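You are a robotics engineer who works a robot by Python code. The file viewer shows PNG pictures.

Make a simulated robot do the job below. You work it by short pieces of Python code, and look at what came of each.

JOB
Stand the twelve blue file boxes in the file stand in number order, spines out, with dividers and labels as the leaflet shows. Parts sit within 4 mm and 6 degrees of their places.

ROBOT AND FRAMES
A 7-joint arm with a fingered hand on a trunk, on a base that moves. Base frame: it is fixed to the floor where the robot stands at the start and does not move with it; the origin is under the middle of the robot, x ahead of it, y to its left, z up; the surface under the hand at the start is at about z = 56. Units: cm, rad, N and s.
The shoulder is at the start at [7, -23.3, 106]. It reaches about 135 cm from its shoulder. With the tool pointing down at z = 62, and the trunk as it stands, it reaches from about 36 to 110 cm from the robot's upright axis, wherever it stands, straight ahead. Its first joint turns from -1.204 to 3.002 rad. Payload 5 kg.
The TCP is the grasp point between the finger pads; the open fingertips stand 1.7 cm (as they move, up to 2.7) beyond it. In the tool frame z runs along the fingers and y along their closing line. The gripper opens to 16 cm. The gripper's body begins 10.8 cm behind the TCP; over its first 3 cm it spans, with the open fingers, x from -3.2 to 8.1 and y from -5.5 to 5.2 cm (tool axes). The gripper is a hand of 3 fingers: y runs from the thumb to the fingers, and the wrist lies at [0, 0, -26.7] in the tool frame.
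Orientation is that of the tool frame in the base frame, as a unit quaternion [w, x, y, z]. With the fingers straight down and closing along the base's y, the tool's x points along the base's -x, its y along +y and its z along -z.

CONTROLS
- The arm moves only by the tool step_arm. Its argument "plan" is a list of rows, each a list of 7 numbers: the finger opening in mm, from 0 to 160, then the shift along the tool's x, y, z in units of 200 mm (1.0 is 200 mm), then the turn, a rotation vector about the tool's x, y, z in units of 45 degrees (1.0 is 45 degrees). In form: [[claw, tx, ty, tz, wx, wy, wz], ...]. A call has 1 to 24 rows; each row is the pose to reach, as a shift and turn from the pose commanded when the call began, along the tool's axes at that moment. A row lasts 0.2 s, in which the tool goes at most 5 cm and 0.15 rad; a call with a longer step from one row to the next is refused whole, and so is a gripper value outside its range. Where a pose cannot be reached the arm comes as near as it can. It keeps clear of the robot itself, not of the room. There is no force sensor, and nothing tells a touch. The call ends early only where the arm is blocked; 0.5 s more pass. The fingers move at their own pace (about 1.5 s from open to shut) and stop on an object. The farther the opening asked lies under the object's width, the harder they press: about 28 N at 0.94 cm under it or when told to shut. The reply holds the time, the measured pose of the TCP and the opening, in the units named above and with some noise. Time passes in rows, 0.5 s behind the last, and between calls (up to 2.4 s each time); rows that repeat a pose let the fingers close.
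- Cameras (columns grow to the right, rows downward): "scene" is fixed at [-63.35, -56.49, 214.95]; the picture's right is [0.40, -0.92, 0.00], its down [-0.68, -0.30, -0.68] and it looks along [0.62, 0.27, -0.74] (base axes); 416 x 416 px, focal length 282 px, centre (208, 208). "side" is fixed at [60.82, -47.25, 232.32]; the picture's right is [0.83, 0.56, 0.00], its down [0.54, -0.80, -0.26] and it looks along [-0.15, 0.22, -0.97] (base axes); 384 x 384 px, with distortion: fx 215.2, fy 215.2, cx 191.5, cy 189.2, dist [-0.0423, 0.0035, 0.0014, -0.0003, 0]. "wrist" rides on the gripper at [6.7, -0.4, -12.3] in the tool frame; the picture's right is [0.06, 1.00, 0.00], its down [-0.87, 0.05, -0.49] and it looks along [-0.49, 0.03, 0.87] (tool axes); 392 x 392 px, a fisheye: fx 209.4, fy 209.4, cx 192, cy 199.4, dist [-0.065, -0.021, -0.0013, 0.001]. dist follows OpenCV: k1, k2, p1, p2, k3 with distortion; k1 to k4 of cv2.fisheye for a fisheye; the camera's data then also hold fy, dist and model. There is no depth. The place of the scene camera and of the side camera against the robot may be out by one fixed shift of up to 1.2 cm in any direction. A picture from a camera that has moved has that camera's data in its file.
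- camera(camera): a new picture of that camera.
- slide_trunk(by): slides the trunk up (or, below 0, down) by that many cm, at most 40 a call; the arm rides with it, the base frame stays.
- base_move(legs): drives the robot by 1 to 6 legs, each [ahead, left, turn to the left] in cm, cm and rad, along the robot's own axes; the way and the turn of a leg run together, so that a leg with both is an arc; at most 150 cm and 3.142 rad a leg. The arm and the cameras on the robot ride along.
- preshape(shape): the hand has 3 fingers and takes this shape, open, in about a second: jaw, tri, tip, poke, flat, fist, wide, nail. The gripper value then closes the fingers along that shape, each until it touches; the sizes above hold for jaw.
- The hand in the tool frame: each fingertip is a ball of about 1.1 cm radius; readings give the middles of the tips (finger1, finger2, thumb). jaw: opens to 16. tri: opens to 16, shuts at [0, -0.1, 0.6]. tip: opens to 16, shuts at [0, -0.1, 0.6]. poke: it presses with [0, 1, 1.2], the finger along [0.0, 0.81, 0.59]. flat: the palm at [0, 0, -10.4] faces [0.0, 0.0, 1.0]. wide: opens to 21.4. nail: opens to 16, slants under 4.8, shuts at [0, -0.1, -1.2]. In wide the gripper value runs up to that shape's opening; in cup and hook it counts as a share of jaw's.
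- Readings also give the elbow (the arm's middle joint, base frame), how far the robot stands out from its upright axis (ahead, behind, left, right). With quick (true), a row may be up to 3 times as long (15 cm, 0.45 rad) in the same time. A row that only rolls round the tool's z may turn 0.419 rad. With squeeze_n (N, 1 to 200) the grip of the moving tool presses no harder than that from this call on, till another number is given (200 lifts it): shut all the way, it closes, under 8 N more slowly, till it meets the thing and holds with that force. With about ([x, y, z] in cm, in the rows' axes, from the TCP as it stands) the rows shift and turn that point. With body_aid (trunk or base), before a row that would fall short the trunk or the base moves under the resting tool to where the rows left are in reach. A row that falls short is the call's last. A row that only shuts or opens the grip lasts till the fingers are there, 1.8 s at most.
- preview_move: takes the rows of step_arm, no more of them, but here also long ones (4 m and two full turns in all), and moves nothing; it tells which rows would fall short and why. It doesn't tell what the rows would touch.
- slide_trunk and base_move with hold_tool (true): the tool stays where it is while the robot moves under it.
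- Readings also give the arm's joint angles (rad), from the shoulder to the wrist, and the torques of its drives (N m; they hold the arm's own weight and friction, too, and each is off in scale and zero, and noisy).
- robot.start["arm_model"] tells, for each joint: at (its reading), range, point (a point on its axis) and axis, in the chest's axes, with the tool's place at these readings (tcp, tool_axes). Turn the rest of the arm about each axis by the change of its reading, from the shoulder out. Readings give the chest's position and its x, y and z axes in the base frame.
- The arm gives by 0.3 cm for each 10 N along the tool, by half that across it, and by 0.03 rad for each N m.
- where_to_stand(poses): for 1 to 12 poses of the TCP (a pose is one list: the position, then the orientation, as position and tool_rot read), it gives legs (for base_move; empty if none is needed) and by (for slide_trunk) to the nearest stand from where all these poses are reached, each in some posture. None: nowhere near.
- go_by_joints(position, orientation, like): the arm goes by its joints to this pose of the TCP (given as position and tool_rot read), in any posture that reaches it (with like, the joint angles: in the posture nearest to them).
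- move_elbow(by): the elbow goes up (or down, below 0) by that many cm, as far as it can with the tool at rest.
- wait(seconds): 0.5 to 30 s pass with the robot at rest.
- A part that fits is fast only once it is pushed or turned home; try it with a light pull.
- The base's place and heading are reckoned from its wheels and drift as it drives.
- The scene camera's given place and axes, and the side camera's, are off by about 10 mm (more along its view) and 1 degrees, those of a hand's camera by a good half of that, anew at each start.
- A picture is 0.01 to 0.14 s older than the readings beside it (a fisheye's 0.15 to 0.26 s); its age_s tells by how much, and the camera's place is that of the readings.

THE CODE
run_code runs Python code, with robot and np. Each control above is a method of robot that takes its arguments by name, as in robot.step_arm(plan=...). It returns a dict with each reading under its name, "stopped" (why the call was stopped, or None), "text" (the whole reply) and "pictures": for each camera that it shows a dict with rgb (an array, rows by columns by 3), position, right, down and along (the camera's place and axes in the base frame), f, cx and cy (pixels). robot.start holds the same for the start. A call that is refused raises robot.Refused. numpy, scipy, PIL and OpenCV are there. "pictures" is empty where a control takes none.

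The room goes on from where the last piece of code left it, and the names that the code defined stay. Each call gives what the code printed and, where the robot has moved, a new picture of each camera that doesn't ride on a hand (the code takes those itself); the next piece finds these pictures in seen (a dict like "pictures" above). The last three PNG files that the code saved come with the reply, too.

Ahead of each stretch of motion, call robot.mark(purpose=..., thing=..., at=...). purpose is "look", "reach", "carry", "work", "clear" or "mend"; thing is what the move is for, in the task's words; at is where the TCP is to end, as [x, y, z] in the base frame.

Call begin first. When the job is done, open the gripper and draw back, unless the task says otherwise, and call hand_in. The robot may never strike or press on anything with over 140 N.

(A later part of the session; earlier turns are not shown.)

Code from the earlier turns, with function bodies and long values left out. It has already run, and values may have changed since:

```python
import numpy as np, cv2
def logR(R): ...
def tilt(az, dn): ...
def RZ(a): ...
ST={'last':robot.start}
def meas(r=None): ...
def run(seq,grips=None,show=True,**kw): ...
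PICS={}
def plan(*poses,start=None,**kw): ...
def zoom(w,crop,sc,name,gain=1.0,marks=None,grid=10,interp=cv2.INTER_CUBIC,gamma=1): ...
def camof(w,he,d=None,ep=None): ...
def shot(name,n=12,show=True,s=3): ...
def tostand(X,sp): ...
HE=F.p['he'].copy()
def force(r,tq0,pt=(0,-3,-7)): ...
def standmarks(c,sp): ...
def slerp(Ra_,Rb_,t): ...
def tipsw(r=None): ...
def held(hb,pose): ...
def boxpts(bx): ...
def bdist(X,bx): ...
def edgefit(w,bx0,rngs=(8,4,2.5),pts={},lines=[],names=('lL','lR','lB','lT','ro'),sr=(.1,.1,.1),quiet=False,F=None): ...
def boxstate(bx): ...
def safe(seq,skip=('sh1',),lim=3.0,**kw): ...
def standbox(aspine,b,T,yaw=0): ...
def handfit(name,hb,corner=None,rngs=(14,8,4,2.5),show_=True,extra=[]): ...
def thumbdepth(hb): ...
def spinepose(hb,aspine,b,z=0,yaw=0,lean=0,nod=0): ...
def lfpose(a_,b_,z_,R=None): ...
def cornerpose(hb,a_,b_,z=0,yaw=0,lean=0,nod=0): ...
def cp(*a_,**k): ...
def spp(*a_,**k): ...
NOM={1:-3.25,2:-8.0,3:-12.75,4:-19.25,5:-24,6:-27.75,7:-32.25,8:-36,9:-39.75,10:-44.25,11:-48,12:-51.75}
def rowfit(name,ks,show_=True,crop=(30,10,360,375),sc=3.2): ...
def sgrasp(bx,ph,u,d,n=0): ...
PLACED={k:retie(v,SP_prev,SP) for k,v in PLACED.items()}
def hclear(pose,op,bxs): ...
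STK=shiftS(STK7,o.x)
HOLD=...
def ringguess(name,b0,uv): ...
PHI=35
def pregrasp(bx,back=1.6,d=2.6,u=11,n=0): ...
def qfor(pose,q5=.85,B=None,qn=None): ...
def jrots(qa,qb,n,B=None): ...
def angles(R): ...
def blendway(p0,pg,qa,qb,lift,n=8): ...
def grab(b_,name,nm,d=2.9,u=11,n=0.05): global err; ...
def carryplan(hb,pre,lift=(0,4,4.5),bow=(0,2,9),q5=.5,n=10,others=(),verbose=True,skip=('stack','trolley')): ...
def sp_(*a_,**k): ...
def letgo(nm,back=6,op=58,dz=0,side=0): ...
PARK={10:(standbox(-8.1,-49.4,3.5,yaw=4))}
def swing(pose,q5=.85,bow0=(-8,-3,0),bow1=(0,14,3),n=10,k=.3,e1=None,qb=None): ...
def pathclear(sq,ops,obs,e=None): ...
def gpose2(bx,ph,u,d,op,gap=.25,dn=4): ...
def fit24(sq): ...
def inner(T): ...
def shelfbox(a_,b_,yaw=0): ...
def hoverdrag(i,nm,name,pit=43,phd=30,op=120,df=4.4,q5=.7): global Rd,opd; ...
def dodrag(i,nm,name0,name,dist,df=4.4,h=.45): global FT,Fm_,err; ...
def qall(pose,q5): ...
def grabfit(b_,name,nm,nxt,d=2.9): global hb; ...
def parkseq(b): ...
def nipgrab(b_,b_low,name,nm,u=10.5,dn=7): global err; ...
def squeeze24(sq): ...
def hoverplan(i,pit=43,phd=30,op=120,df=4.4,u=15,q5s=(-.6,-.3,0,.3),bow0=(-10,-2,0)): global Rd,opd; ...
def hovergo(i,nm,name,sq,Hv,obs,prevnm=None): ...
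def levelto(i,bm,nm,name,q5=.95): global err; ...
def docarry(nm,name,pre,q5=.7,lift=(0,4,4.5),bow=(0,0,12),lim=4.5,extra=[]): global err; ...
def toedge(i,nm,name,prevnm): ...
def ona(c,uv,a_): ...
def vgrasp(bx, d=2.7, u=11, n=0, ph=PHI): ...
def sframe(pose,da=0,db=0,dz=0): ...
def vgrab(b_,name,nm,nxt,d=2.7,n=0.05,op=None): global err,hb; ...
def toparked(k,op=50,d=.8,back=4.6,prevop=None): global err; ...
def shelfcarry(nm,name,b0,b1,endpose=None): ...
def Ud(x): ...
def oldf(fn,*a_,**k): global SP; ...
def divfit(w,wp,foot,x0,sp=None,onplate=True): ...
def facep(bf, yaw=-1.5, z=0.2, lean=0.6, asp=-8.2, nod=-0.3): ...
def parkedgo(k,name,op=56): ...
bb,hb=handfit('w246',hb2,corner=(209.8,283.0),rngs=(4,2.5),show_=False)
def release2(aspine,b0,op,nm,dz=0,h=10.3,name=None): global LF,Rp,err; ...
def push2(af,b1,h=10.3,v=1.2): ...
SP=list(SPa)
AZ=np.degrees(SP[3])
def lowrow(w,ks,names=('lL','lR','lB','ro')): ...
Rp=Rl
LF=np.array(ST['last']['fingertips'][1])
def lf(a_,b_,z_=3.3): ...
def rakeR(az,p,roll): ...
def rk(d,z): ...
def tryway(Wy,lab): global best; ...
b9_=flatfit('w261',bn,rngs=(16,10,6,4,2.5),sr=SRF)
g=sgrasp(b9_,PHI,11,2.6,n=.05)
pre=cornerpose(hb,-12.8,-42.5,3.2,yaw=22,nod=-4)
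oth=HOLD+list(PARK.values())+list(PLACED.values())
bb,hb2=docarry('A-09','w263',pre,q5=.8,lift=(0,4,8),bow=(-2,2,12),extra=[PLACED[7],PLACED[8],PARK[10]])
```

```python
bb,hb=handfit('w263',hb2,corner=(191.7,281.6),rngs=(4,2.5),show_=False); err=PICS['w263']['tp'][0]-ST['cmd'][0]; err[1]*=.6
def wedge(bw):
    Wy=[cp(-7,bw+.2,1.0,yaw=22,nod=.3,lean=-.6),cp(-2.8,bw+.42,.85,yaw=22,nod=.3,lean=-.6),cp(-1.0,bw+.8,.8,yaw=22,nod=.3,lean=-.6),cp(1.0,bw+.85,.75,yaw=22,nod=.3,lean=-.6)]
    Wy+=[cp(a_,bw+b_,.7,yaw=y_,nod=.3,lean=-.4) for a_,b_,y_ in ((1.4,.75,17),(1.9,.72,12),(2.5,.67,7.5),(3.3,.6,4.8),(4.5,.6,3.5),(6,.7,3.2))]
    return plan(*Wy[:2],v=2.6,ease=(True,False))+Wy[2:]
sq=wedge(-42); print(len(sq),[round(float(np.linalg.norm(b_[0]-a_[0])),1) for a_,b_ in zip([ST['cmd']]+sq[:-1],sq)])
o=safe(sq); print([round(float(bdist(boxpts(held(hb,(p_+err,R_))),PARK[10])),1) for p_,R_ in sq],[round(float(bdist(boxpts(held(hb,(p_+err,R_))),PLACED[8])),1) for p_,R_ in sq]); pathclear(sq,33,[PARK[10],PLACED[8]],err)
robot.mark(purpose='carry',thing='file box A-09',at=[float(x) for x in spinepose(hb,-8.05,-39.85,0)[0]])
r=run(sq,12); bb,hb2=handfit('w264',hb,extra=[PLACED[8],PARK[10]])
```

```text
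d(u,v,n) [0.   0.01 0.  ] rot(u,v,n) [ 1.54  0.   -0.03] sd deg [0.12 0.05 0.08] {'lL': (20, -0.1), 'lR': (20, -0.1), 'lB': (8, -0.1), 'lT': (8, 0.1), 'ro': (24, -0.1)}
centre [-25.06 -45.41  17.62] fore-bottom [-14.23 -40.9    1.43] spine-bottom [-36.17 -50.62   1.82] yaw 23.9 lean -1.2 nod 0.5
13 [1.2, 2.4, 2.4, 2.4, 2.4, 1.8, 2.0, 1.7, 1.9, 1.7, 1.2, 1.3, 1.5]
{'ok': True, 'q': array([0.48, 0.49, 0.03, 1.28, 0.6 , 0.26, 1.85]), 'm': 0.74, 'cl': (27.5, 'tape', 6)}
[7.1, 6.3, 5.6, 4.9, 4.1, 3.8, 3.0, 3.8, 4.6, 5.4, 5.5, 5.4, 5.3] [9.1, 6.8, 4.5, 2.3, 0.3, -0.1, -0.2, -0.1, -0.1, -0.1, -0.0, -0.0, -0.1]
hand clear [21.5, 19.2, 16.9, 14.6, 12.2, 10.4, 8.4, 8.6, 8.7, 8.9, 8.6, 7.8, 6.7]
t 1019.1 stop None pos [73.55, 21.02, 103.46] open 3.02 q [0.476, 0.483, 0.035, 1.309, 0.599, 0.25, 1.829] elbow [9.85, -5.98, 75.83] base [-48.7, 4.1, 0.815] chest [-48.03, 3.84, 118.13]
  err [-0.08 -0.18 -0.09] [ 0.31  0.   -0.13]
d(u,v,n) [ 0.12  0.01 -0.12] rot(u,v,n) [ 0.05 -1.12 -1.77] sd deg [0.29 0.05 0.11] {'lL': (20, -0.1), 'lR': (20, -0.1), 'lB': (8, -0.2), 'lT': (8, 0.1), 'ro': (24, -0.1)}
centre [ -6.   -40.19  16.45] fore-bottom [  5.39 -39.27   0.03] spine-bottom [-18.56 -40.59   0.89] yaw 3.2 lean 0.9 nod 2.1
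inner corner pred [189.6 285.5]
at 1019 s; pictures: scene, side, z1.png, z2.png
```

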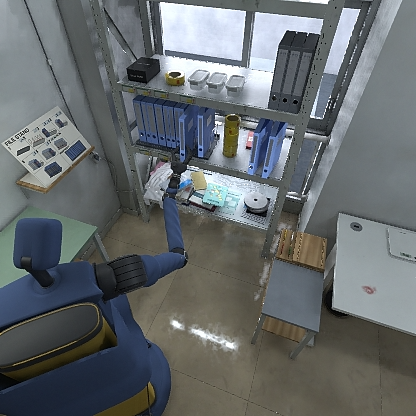

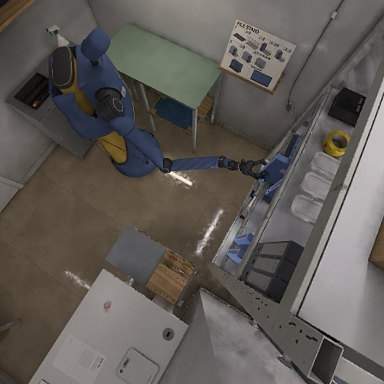

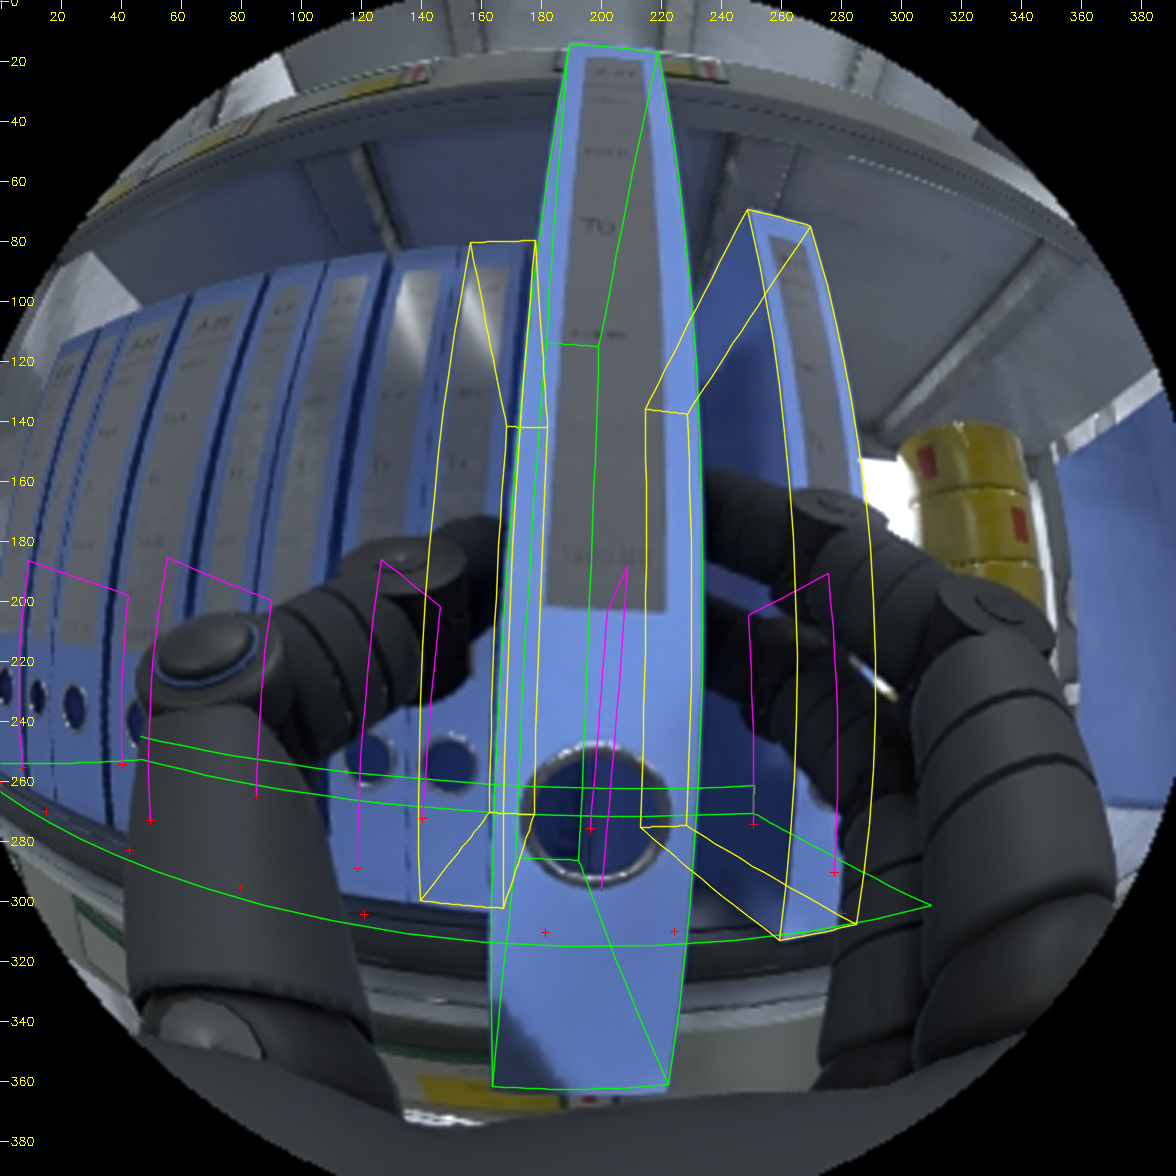

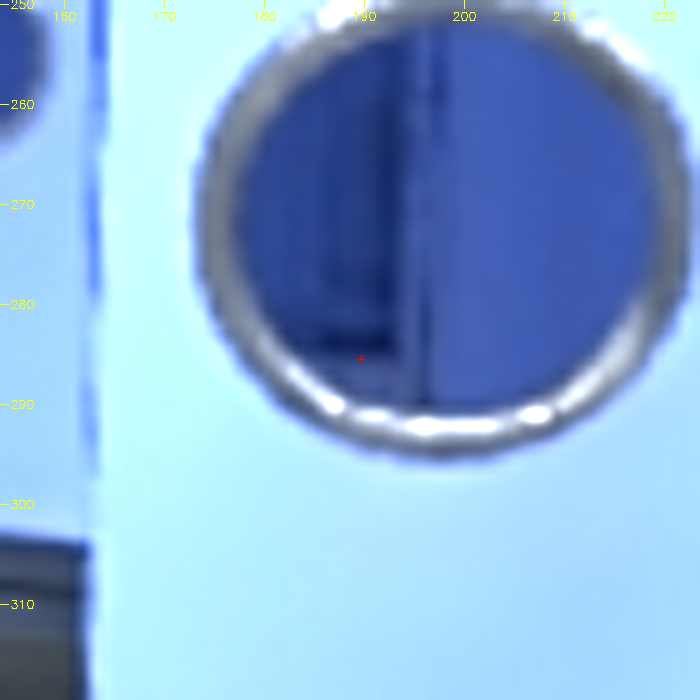

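```python
def faces(bb,As):
    s_=tostand(bb[0]+bb[1]@[-16,12,0],SP)[0]; f_=tostand(bb[0]+bb[1]@[-16,-12,0],SP)[0]
    for a_ in As: t=(a_-s_[0])/(f_[0]-s_[0]); b_=s_[1]+(f_[1]-s_[1])*t; print(a_,'left face',round(b_+1.75,2),'right face',round(b_-1.75,2))
bb,hb2=handfit('w264',hb2,corner=(193.3,285.0),rngs=(4,2.5),show_=False); print(thumbdepth(hb2)); faces(bb,(-4.2,0,5.5,15))
w=PICS['w264']; c=camof(w,HE)
for k in (7,8): b_=edgefit(w,standbox(-4.25,NOM[k]+.3,3.5),rngs=(5,3,2),names=('lL','lR','lT','ro'),sr=(.004,.01,.002),quiet=True); boxstate(b_)
```

```text
d(u,v,n) [-0.   -0.02 -0.  ] rot(u,v,n) [-1.45  0.    0.1 ] sd deg [0.13 0.05 0.1 ] {'lL': (20, -0.1), 'lR': (20, -0.1), 'lB': (8, -0.2), 'lT': (8, -0.0), 'ro': (24, -0.1)}
centre [ -5.98 -40.49  16.46] fore-bottom [  5.46 -39.88   0.07] spine-bottom [-18.52 -40.59   0.88] yaw 1.7 lean 0.9 nod 2.0
2.57311941880241
-4.2 left face -38.41 right face -41.91
0 left face -38.29 right face -41.79
5.5 left face -38.13 right face -41.63
15 left face -37.84 right face -41.34
centre [  8.04 -31.92  16.02] fore-bottom [ 20.03 -31.91   0.01] spine-bottom [ -3.97 -31.93   0.02] yaw 0.0 lean -0.0 nod 0.0
centre [  8.16 -35.39  16.09] fore-bottom [ 20.15 -35.35   0.08] spine-bottom [ -3.85 -35.36   0.1 ] yaw 0.0 lean 0.1 nod 0.1
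at 1019 s; pictures: none, as the robot has not moved
```

```python
hb=hb2; err=PICS['w264']['tp'][0]-ST['cmd'][0]
sq=plan(spp(-16.5,-40.68,.8,yaw=2.2,nod=1.0,lean=.2),spp(-10.6,-40.5,.6,yaw=2.2,nod=1.0,lean=0),v=2.2); safe(sq); pathclear(sq,33,[PARK[10],PLACED[8]],err)
r=run(sq,12); bb,hb2=handfit('w265',hb,extra=[PLACED[8],PARK[10]])
```

```text
{'ok': True, 'q': array([0.65, 0.49, 0.03, 0.99, 0.54, 0.42, 1.89]), 'm': 0.88, 'cl': (24.3, 'tape', 4)}
hand clear [5.9, 4.3, 2.9, 2.1, 1.7]
t 1020.4 stop None pos [81.28, 22.18, 103.31] open 2.99 q [0.639, 0.494, 0.017, 1.033, 0.548, 0.389, 1.878] elbow [14.39, -1.9, 80.59] base [-48.7, 4.1, 0.815] chest [-48.11, 3.86, 118.18]
  err [-0.02 -0.08  0.  ] [-0.03  0.03 -0.1 ]
d(u,v,n) [ 0.01  0.03 -0.13] rot(u,v,n) [ 0.04 -0.94 -0.53] sd deg [0.29 0.05 0.11] {'lL': (20, -0.1), 'lR': (20, -0.1), 'lB': (8, -0.3), 'lT': (8, 0.0), 'ro': (24, -0.2)}
centre [  1.74 -39.91  16.34] fore-bottom [ 13.26 -39.24   0.01] spine-bottom [-10.71 -40.13   0.69] yaw 2.1 lean 0.8 nod 1.7
inner corner pred [191.4 286.7]
at 1021 s; pictures: scene, side, z1.png, z2.png
```

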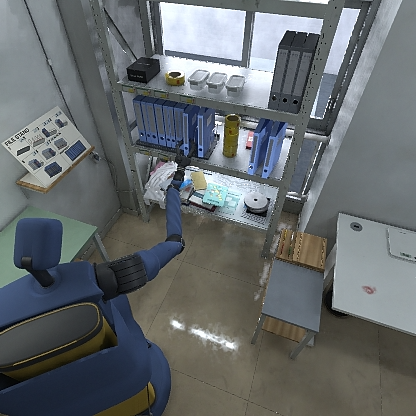

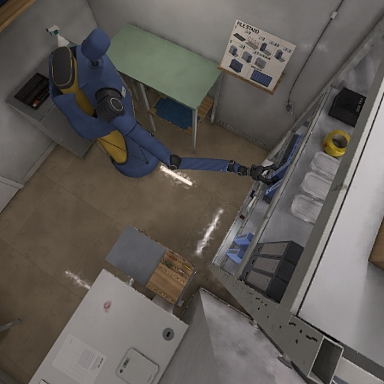

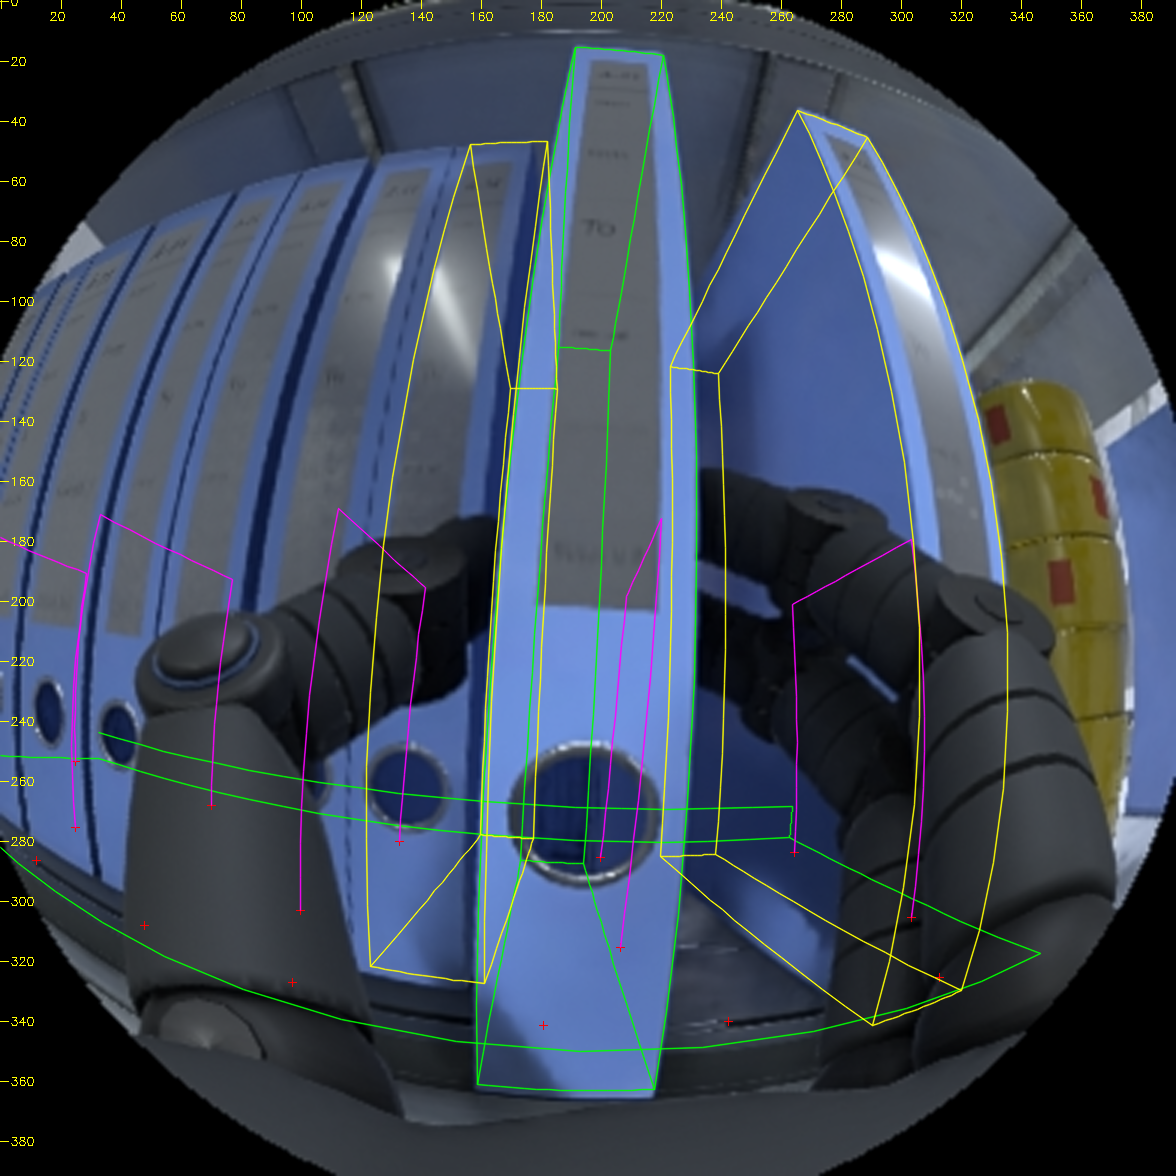

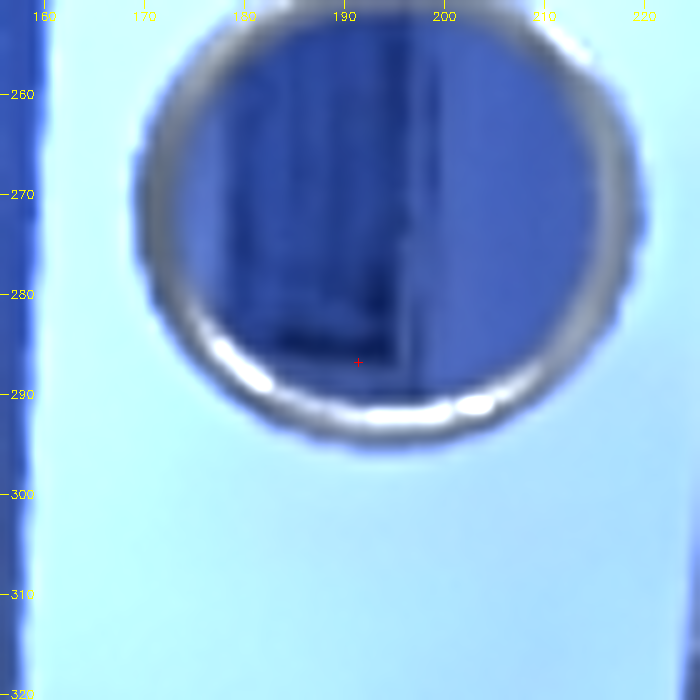

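```python
bb,hb2=handfit('w265',hb2,corner=(195.2,286.8),rngs=(4,2.5),show_=False); print(thumbdepth(hb2)); faces(bb,(-4.2,0,13.3,15)); print(tostand(tipsw(),SP).round(2))
```

```text
d(u,v,n) [ 0.   -0.01 -0.  ] rot(u,v,n) [-1.53 -0.    0.03] sd deg [0.12 0.05 0.08] {'lL': (20, -0.1), 'lR': (20, -0.1), 'lB': (8, -0.3), 'lT': (8, 0.0), 'ro': (24, -0.2)}
centre [  1.75 -40.23  16.34] fore-bottom [ 13.29 -39.87   0.01] spine-bottom [-10.7  -40.13   0.69] yaw 0.6 lean 0.8 nod 1.6
2.569962662929292
-4.2 left face -38.31 right face -41.81
0 left face -38.26 right face -41.76
13.3 left face -38.12 right face -41.62
15 left face -38.11 right face -41.61
[[ -8.63 -42.81  12.84]
 [ -6.76 -42.65  10.5 ]
 [ -7.86 -37.63  11.71]]
at 1021 s; pictures: none, as the robot has not moved
```

```python
hb=hb2; err=PICS['w265']['tp'][0]-ST['cmd'][0]; td=thumbdepth(hb); asp=-5.5-td
W=[spp(-10.3,-40.35,.55,yaw=2.2,nod=1.4,lean=-.2),spp(-9.3,-40.38,.5,yaw=2.3,nod=1.4,lean=-.3),spp(asp-.1,-40.33,.45,yaw=2.2,nod=1.3,lean=-.3)]
safe(W); pathclear(W,33,[PARK[10],standbox(-4.2,-35.5,3.5)],err); tq0=np.array(ST['last']['joint torques'])
r=run(W,12); print(force(r,tq0,np.zeros(3))[0]); bb,hb2=handfit('w266',hb,extra=[PARK[10]]); print(tostand(tipsw(),SP).round(2))
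```

```text
{'ok': True, 'q': array([0.71, 0.51, 0.01, 0.88, 0.51, 0.48, 1.92]), 'm': 0.84, 'cl': (22.4, 'tape', 2)}
hand clear [1.4, 0.8, 0.3]
t 1021.7 stop None pos [83.53, 22.43, 103.09] open 3.0 q [0.689, 0.506, 0.012, 0.935, 0.504, 0.454, 1.901] elbow [15.98, -1.07, 82.5] base [-48.7, 4.1, 0.815] chest [-48.14, 3.84, 118.18]
  err [-0.22 -0.16  0.01] [0.23 0.15 0.2 ]
[8.8 3.2 1.4]
d(u,v,n) [-0.    0.01 -0.03] rot(u,v,n) [ 0.04 -0.02 -0.01] sd deg [0.29 0.05 0.11] {'lL': (20, -0.1), 'lR': (20, -0.1), 'lB': (8, -0.3), 'lT': (8, 0.0), 'ro': (24, -0.2)}
centre [  3.93 -39.75  16.18] fore-bottom [ 15.53 -39.27  -0.1 ] spine-bottom [ -8.44 -40.29   0.48] yaw 2.4 lean -0.1 nod 1.4
inner corner pred [194.9 286.9]
[[ -6.31 -42.73  12.57]
 [ -4.42 -42.6   10.32]
 [ -5.68 -37.6   11.45]]
at 1022 s; pictures: scene, side, z1.png, z2.png
```

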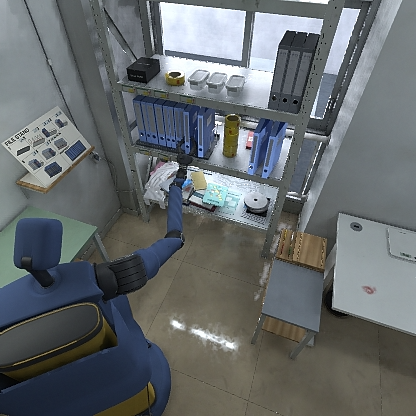

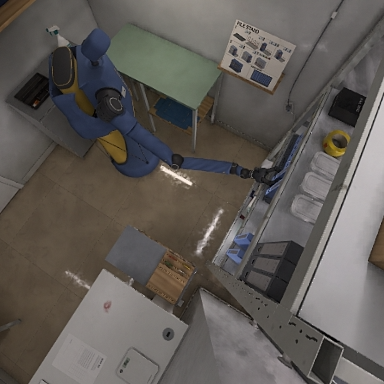

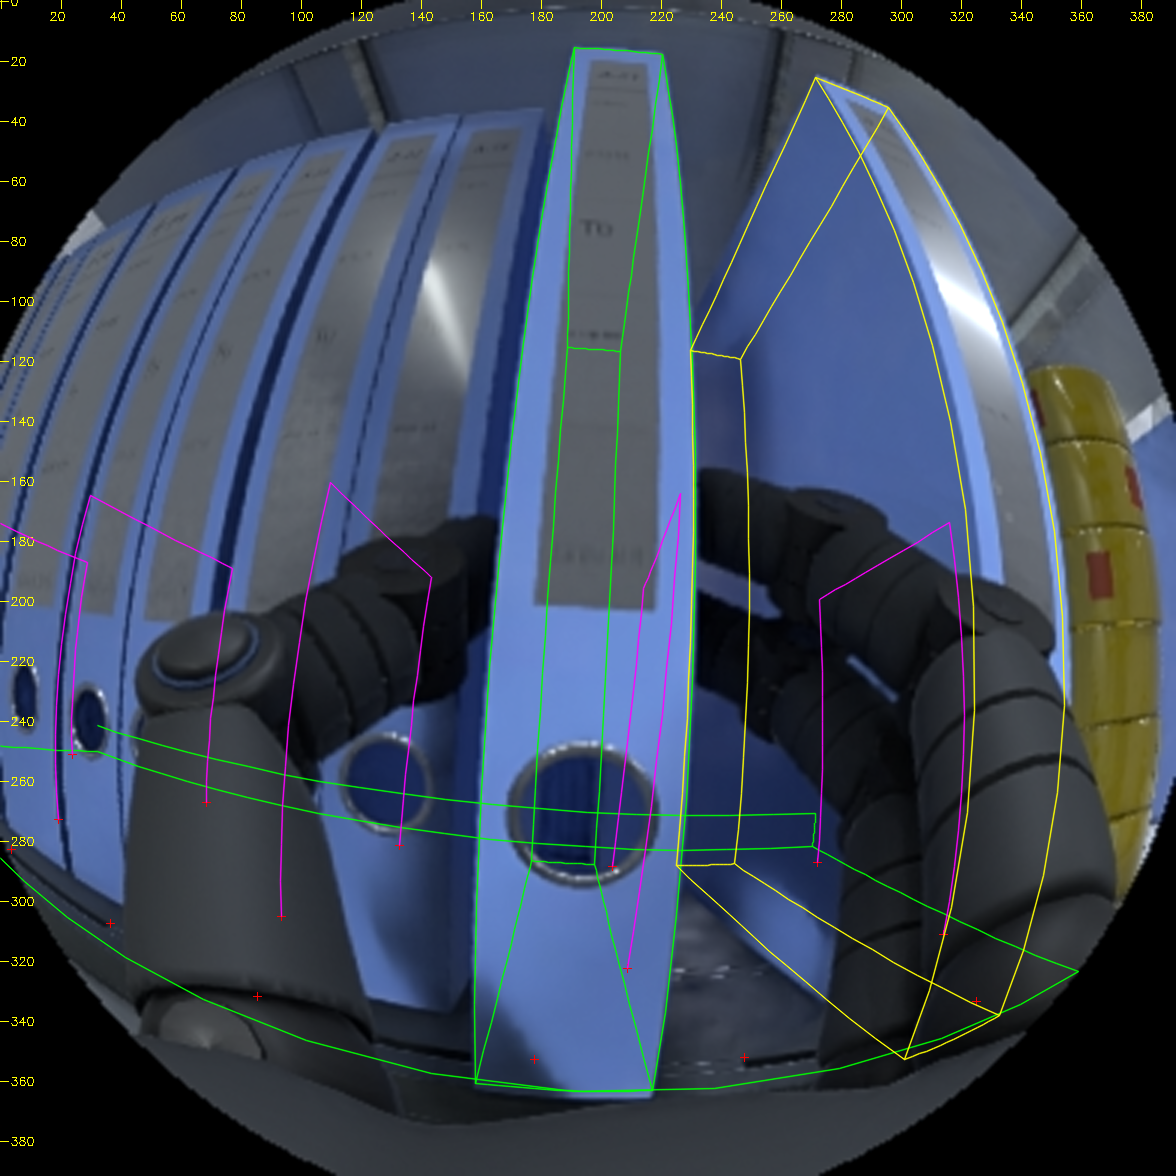

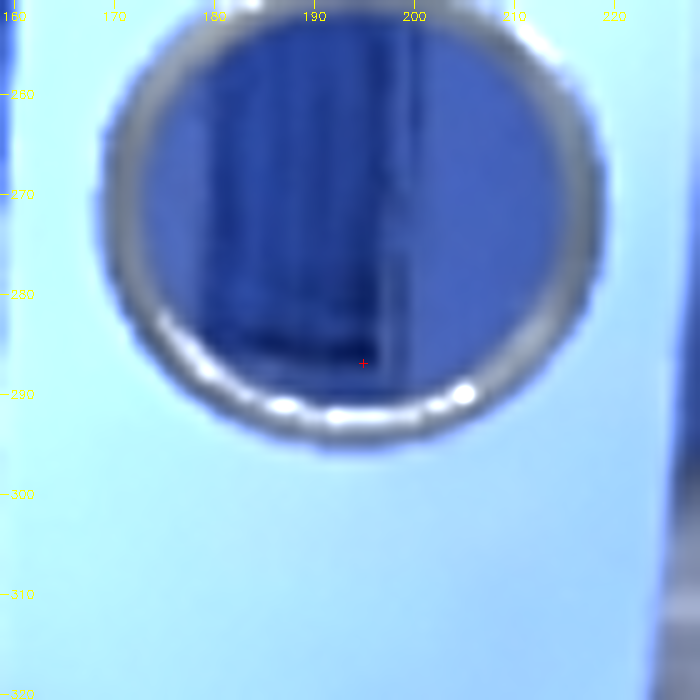

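```python
bb,hb=handfit('w266',hb2,corner=(196.3,287.0),rngs=(4,2.5),show_=False); err=PICS['w266']['tp'][0]-ST['cmd'][0]
W=[spp(-7.98,-40.27,.35,yaw=1.8,nod=1.1),spp(-7.98,-40.05,.15,yaw=.7,nod=.9),spp(-7.98,-39.8,-.05,yaw=-.3,nod=.7)]
ft=np.array(ST['last']['fingertips']); print(tostand(W[-1][0]+err+ft@W[-1][1].T,SP).round(2).tolist()); safe(W)
r=run(W,12); bb,hb2=handfit('w267',hb,extra=[PARK[10]]); print(tostand(tipsw(),SP).round(2),hclear(meas(),47,[PARK[10]]))
```

```text
d(u,v,n) [-0. -0. -0.] rot(u,v,n) [-0.56 -0.   -0.  ] sd deg [0.12 0.05 0.08] {'lL': (20, -0.1), 'lR': (20, -0.1), 'lB': (8, -0.3), 'lT': (8, 0.0), 'ro': (24, -0.2)}
centre [  3.94 -39.87  16.18] fore-bottom [ 15.54 -39.51  -0.1 ] spine-bottom [ -8.44 -40.29   0.48] yaw 1.9 lean -0.1 nod 1.4
[[-6.12, -42.3, 12.07], [-4.2, -42.24, 9.84], [-5.28, -37.19, 10.96]]
{'ok': True, 'q': array([0.74, 0.48, 0.03, 0.83, 0.52, 0.52, 1.89]), 'm': 0.79, 'cl': (22.2, 'tape', 0)}
t 1022.8 stop None pos [83.54, 22.66, 102.77] open 3.17 q [0.719, 0.482, 0.019, 0.878, 0.527, 0.504, 1.89] elbow [16.26, 0.83, 83.13] base [-48.71, 4.09, 0.815] chest [-48.35, 3.9, 118.08]
  err [-0.5  -0.35  0.19] [ 0.42 -0.54  0.73]
d(u,v,n) [-0.01  0.03  0.13] rot(u,v,n) [ 0.05  0.57 -0.11] sd deg [0.29 0.05 0.11] {'lL': (20, -0.1), 'lR': (20, -0.1), 'lB': (8, -0.3), 'lT': (8, 0.1), 'ro': (24, -0.2)}
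centre [  3.92 -39.86  16.05] fore-bottom [ 15.86 -39.81   0.01] spine-bottom [ -8.14 -40.02   0.09] yaw 0.5 lean -0.2 nod 0.2
inner corner pred [197.5 287.3]
[[ -6.31 -42.55  12.33]
 [ -4.42 -42.53  10.03]
 [ -5.68 -37.5   10.99]] 0.6
at 1023 s; pictures: scene, side, z1.png, z2.png
```

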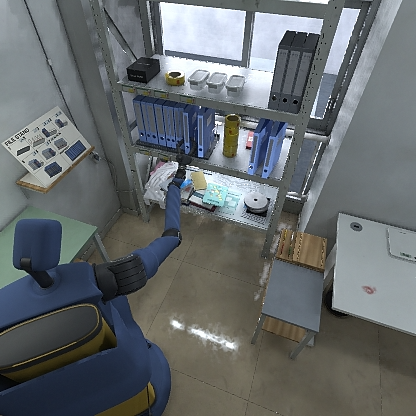

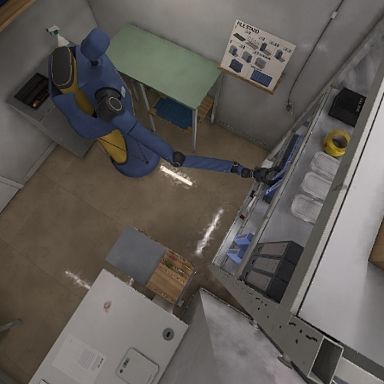

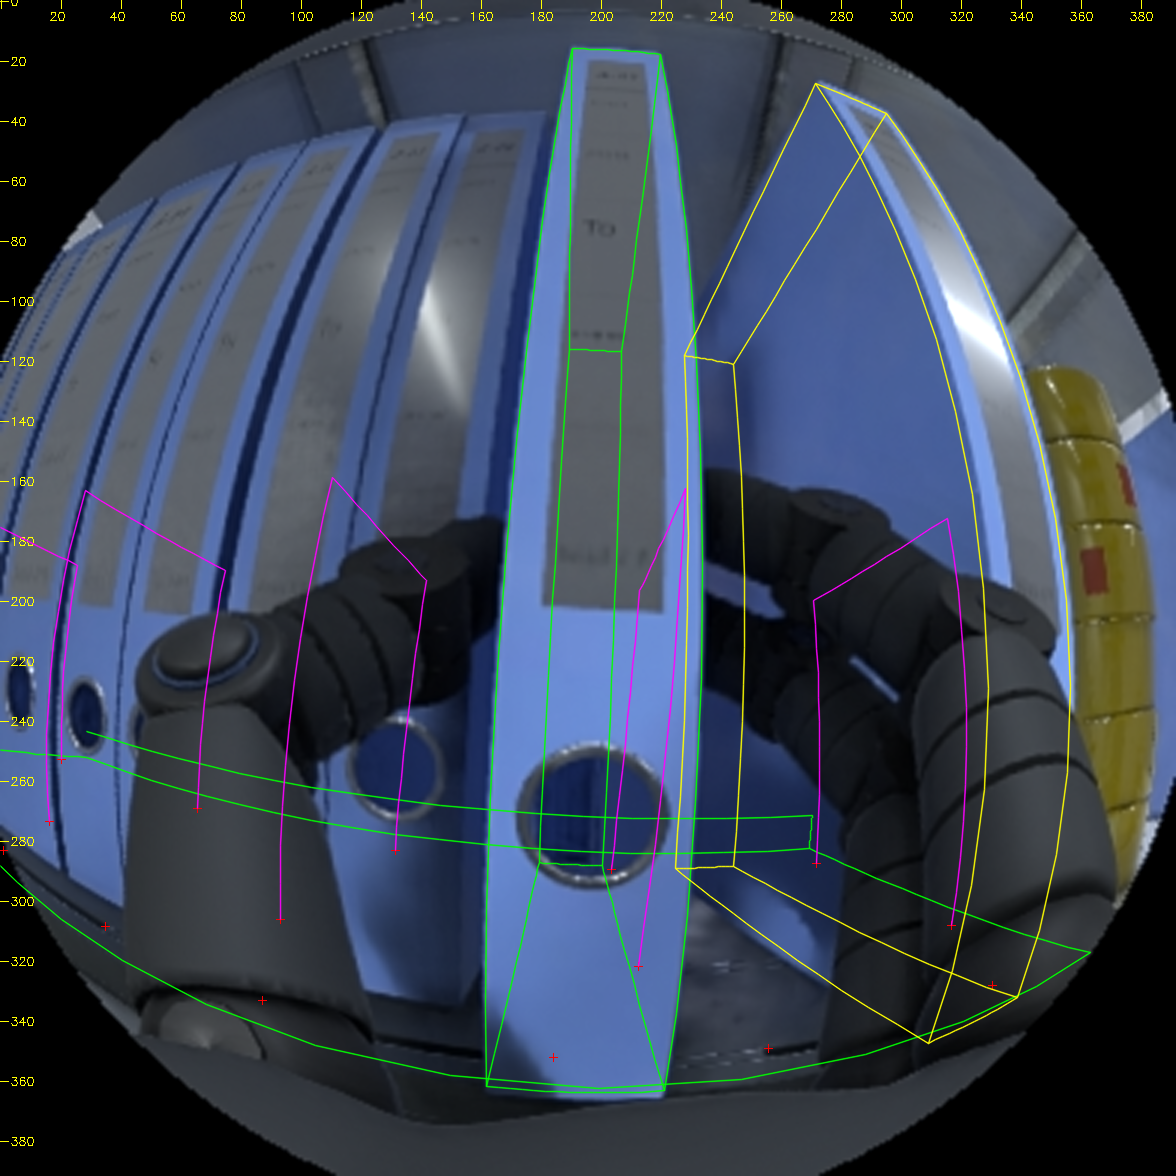

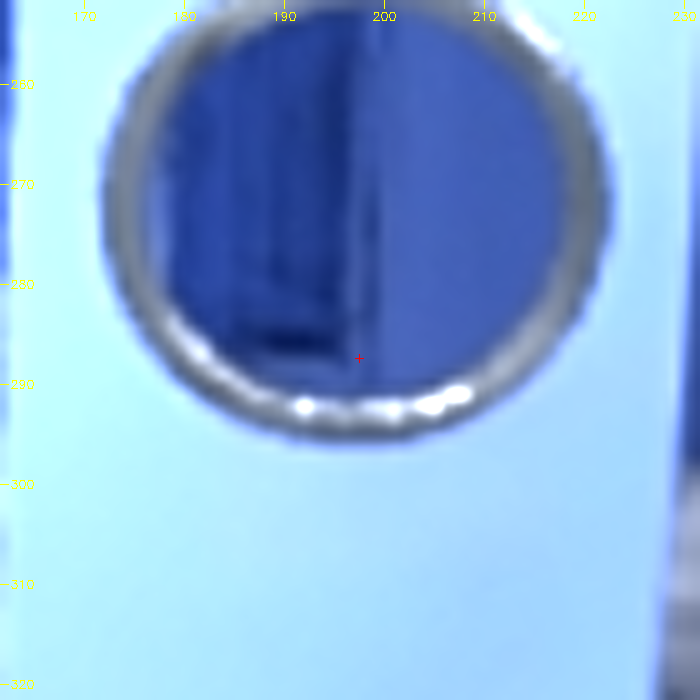

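```python
ST['cmd0']=ST['cmd']
def release3(aspine,b0,op,nm,rel=(0,0,0),h=10.3,name=None):
    global Rp,LF,err
    c0=sframe(ST['cmd'],*rel); pitch=np.degrees(np.arcsin(c0[1][2,2])); Rp=tilt(AZ,-min(pitch,40)); LF=np.array([-1.5,1.55,0.6])
    back=lfpose(aspine-1.9,b0,h); A=RZ(SP[3]); dl=A.T@(back[0]-c0[0])
    s1=[(c0[0]+A@(dl*[fa,fb,fz]),slerp(c0[1],Rp,fr)) for fa,fb,fz,fr in ((.22,0,.15,.2),(.6,.1,.5,.55),(.92,.55,.85,.9),(1,1,1,1))]; safe(s1)
    r=run([c0,c0],[ST['grip'],op],show=False) if any(rel) else run([c0],[op],show=False)
    robot.mark(purpose='work',thing='file box %s (push it home)'%nm,at=[float(x) for x in lfpose(-5.2,b0,h)[0]])
    r=run(s1+[back],[op,op,op,op,8],show=False); err=meas()[0]-ST['cmd'][0]; LF=np.array(r['fingertips'][1]); print('before push',tostand(tipsw(),SP).round(2).tolist())
    if name:
        w=shot(name,show=False); c=camof(w,HE); zoom(w,(100,20,320,360),3.4,'z1.png',gain=1.6,grid=20,marks=standmarks(c,SP)[-1:]); return w
w=release3(-8.1,-40.2,46,'A-09',rel=(-.3,-.1,.1),name='w268'); b9_=edgefit(w,standbox(-8.1,-39.9,3.5,0),rngs=(6,4,2.5),names=('lL','lR','lT','ro'),sr=(.005,.02,.004)); boxstate(b9_)
```

```text
{'ok': True, 'q': array([0.6 , 0.45, 0.05, 1.1 , 0.57, 0.37, 1.82]), 'm': 0.85, 'cl': (23.8, 'tape', 0)}
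before push [[-11.84, -40.01, 12.63], [-9.96, -40.01, 10.37], [-11.02, -37.35, 11.35]]
d(u,v,n) [ 0.03  0.17 -0.09] rot(u,v,n) [ 0.06  0.07 -0.64] sd deg [0.29 0.08 0.31] {'lL': (18, -0.3), 'lR': (16, -0.4), 'lT': (8, 0.1), 'ro': (24, 0.3)}
centre [  3.8  -39.79  15.89] fore-bottom [ 15.62 -39.8   -0.24] spine-bottom [ -8.38 -39.82   0.03] yaw 0.1 lean -0.1 nod 0.6
at 1027 s; pictures: scene, side, z1.png
```

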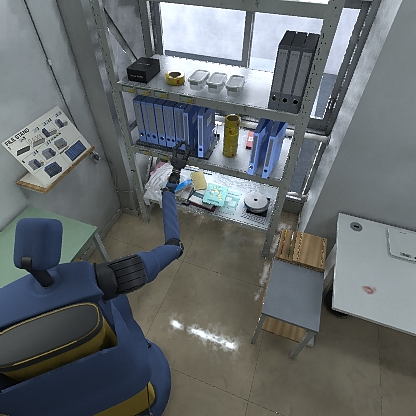

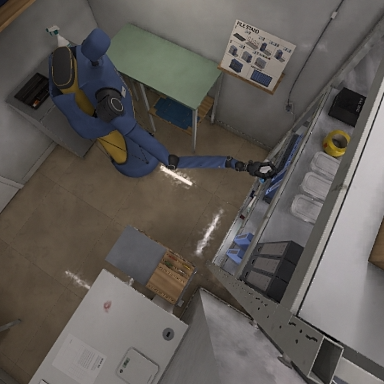

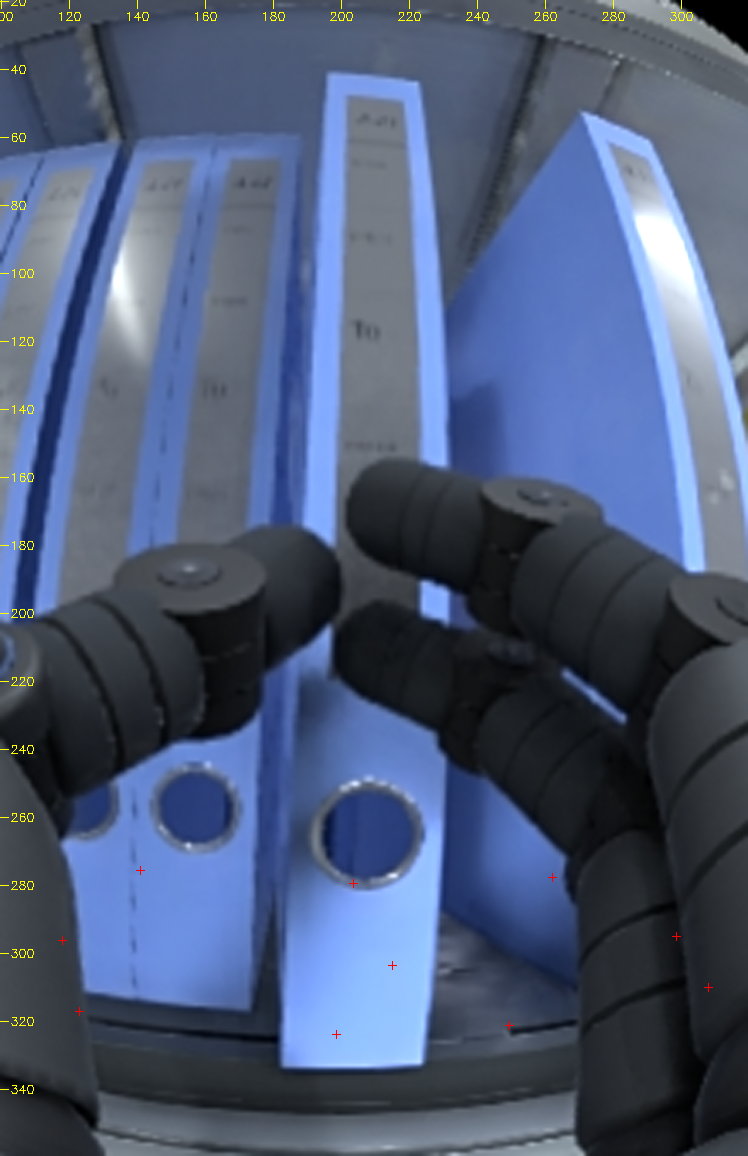

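```python
r=push2(-7.8,-40.1,v=1.0)
```

```text
{'ok': True, 'q': array([0.65, 0.47, 0.  , 1.  , 0.6 , 0.4 , 1.87]), 'm': 0.87, 'cl': (26.5, 'tape', 2)}
t 1028.0 stop None pos [80.11, 23.52, 102.98] open 0.89 q [0.642, 0.468, 0.007, 1.045, 0.585, 0.375, 1.843] elbow [13.82, -0.13, 80.32] base [-48.7, 4.1, 0.815] chest [-48.2, 3.87, 118.13]
  err [ 0.02 -0.14 -0.01] [-0.17  0.09  0.13]
after push [[-9.69, -40.25, 12.5], [-7.79, -40.29, 10.28], [-8.83, -37.31, 11.27]] [0.8 0.8 1.1]
at 1028 s; pictures: scene, side
```

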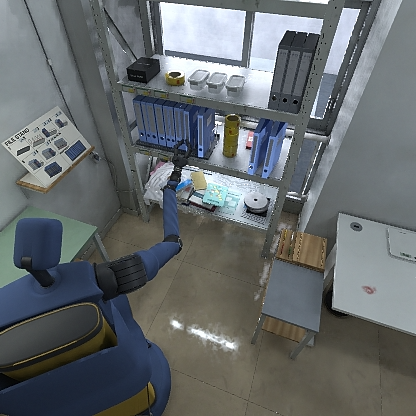

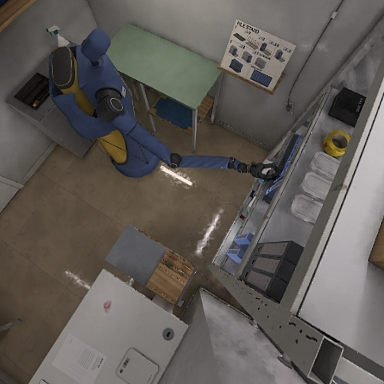

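```python
r=push2(-5.3,-40.1,v=1.2); PLACED[8]=standbox(-4.25,-35.5,3.5); PLACED[7]=standbox(-4.25,-32.0,3.5); rowfit('w269',[8,9])
```

```text
{'ok': True, 'q': array([ 0.72,  0.47, -0.  ,  0.89,  0.58,  0.45,  1.89]), 'm': 0.86, 'cl': (25.0, 'tape', 2)}
t 1029.0 stop None pos [82.42, 23.9, 103.23] open 0.86 q [0.702, 0.464, 0.01, 0.946, 0.565, 0.426, 1.854] elbow [15.47, 1.19, 82.29] base [-48.71, 4.09, 0.815] chest [-48.27, 3.95, 118.0]
  err [-0.16 -0.01  0.24] [-0.16 -0.01  0.13]
after push [[-7.35, -40.11, 12.75], [-5.54, -39.82, 10.35], [-6.49, -37.17, 11.52]] [14.1  3.3 -1.4]
8 spine bottom a -4.51 b -35.51 (off +0.49) z -0.04 | top off +0.67
9 spine bottom a -4.37 b -39.27 (off +0.48) z 0.14 | top off +0.53
at 1029 s; pictures: scene, side, z1.png
```

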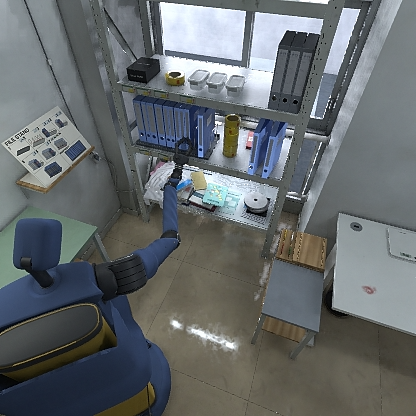

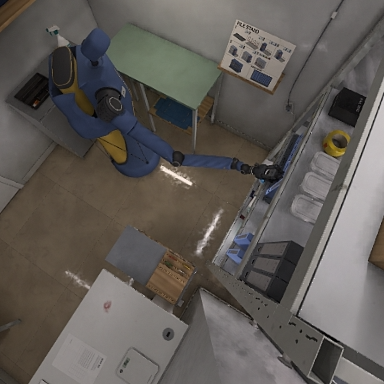

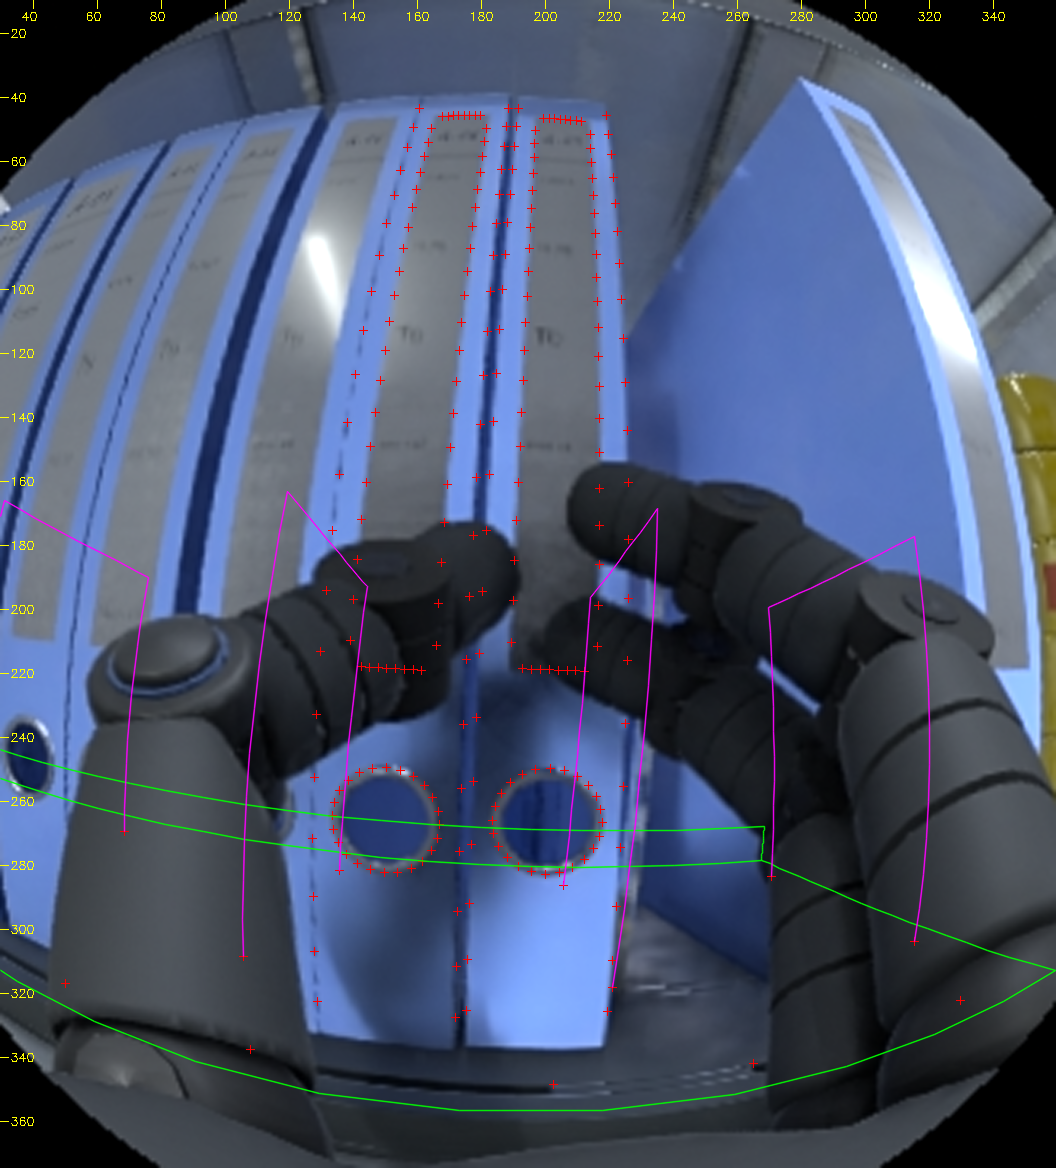

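```python
c0=ST['cmd']; Rl=tilt(AZ,-18); Rp=Rl; LF=np.array([-1.5,1.55,.6]); err=np.array([-.08,-.07,-.1])
def nudge(b0,amount,z_=3.3):
    T=amount+.52; return [lf(-6.3,b0,z_),lf(-5.65,b0,z_),lf(-5.25,b0,z_),lf(-5.25,b0-T*.4,z_),lf(-5.25,b0-T*.75,z_),lf(-5.25,b0-T,z_)]
def unload(b0,amount): T=amount+.52; return [lf(-5.3,b0-T+.55),lf(-6.3,b0-T+.95)]
m1=(sframe(c0,-1.7,.3,-1.2)[0],slerp(c0[1],Rl,.2)); m2=(sframe(c0,-2.2,.6,-3.6)[0],slerp(c0[1],Rl,.55)); m3=(sframe(c0,-1.9,.7,-5.7)[0],slerp(c0[1],Rl,.85))
sq=[m1,m2,m3]+nudge(-39.3,.45); safe(sq); pathclear(sq,8,[PARK[10]],np.zeros(3)); print([round(float(np.linalg.norm(logR(b_[1]@a_[1].T))),2) for a_,b_ in zip([c0]+sq[:-1],sq)])
robot.mark(purpose='work',thing='file boxes A-09 and A-08 (even out their spacing)',at=[float(x) for x in sq[-1][0]])
r=run(sq,8); w=shot('w270',show=False); PLACED[9]=standbox(-4.25,-39.6,3.5); mk_=lowrow(w,[6,7,8,9]); zoom(w,(20,0,340,260),3.6,'z1.png',gain=1.4,grid=20,marks=mk_+standmarks(camof(w,HE),SP)[-1:])
```

```text
{'ok': True, 'q': array([ 0.6 ,  0.48,  0.03,  1.13,  0.48, -0.05,  1.81]), 'm': 0.86, 'cl': (26.3, 'tape', 8)}
hand clear [4.1, 5.0, 5.1, 4.7, 4.4, 4.2, 3.8, 3.5, 3.3]
[0.08, 0.13, 0.12, 0.06, 0.0, 0.0, 0.0, 0.0, 0.0]
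t 1031.4 stop None pos [82.84, 24.19, 96.67] open 0.84 q [0.597, 0.476, 0.023, 1.164, 0.489, -0.073, 1.801] elbow [12.94, -2.04, 79.06] base [-48.7, 4.1, 0.817] chest [-48.27, 3.96, 118.0]
  err [-0.24  0.14  0.03] [0.23 0.1  0.02]
6 ring at a -4.29 b -27.68 (off +0.07) z 5.65
7 ring at a -4.28 b -31.92 (off +0.33) z 5.67
8 ring at a -4.18 b -35.42 (off +0.58) z 5.70
9 ring at a -4.13 b -39.24 (off +0.51) z 5.73
at 1031 s; pictures: scene, side, z1.png
```

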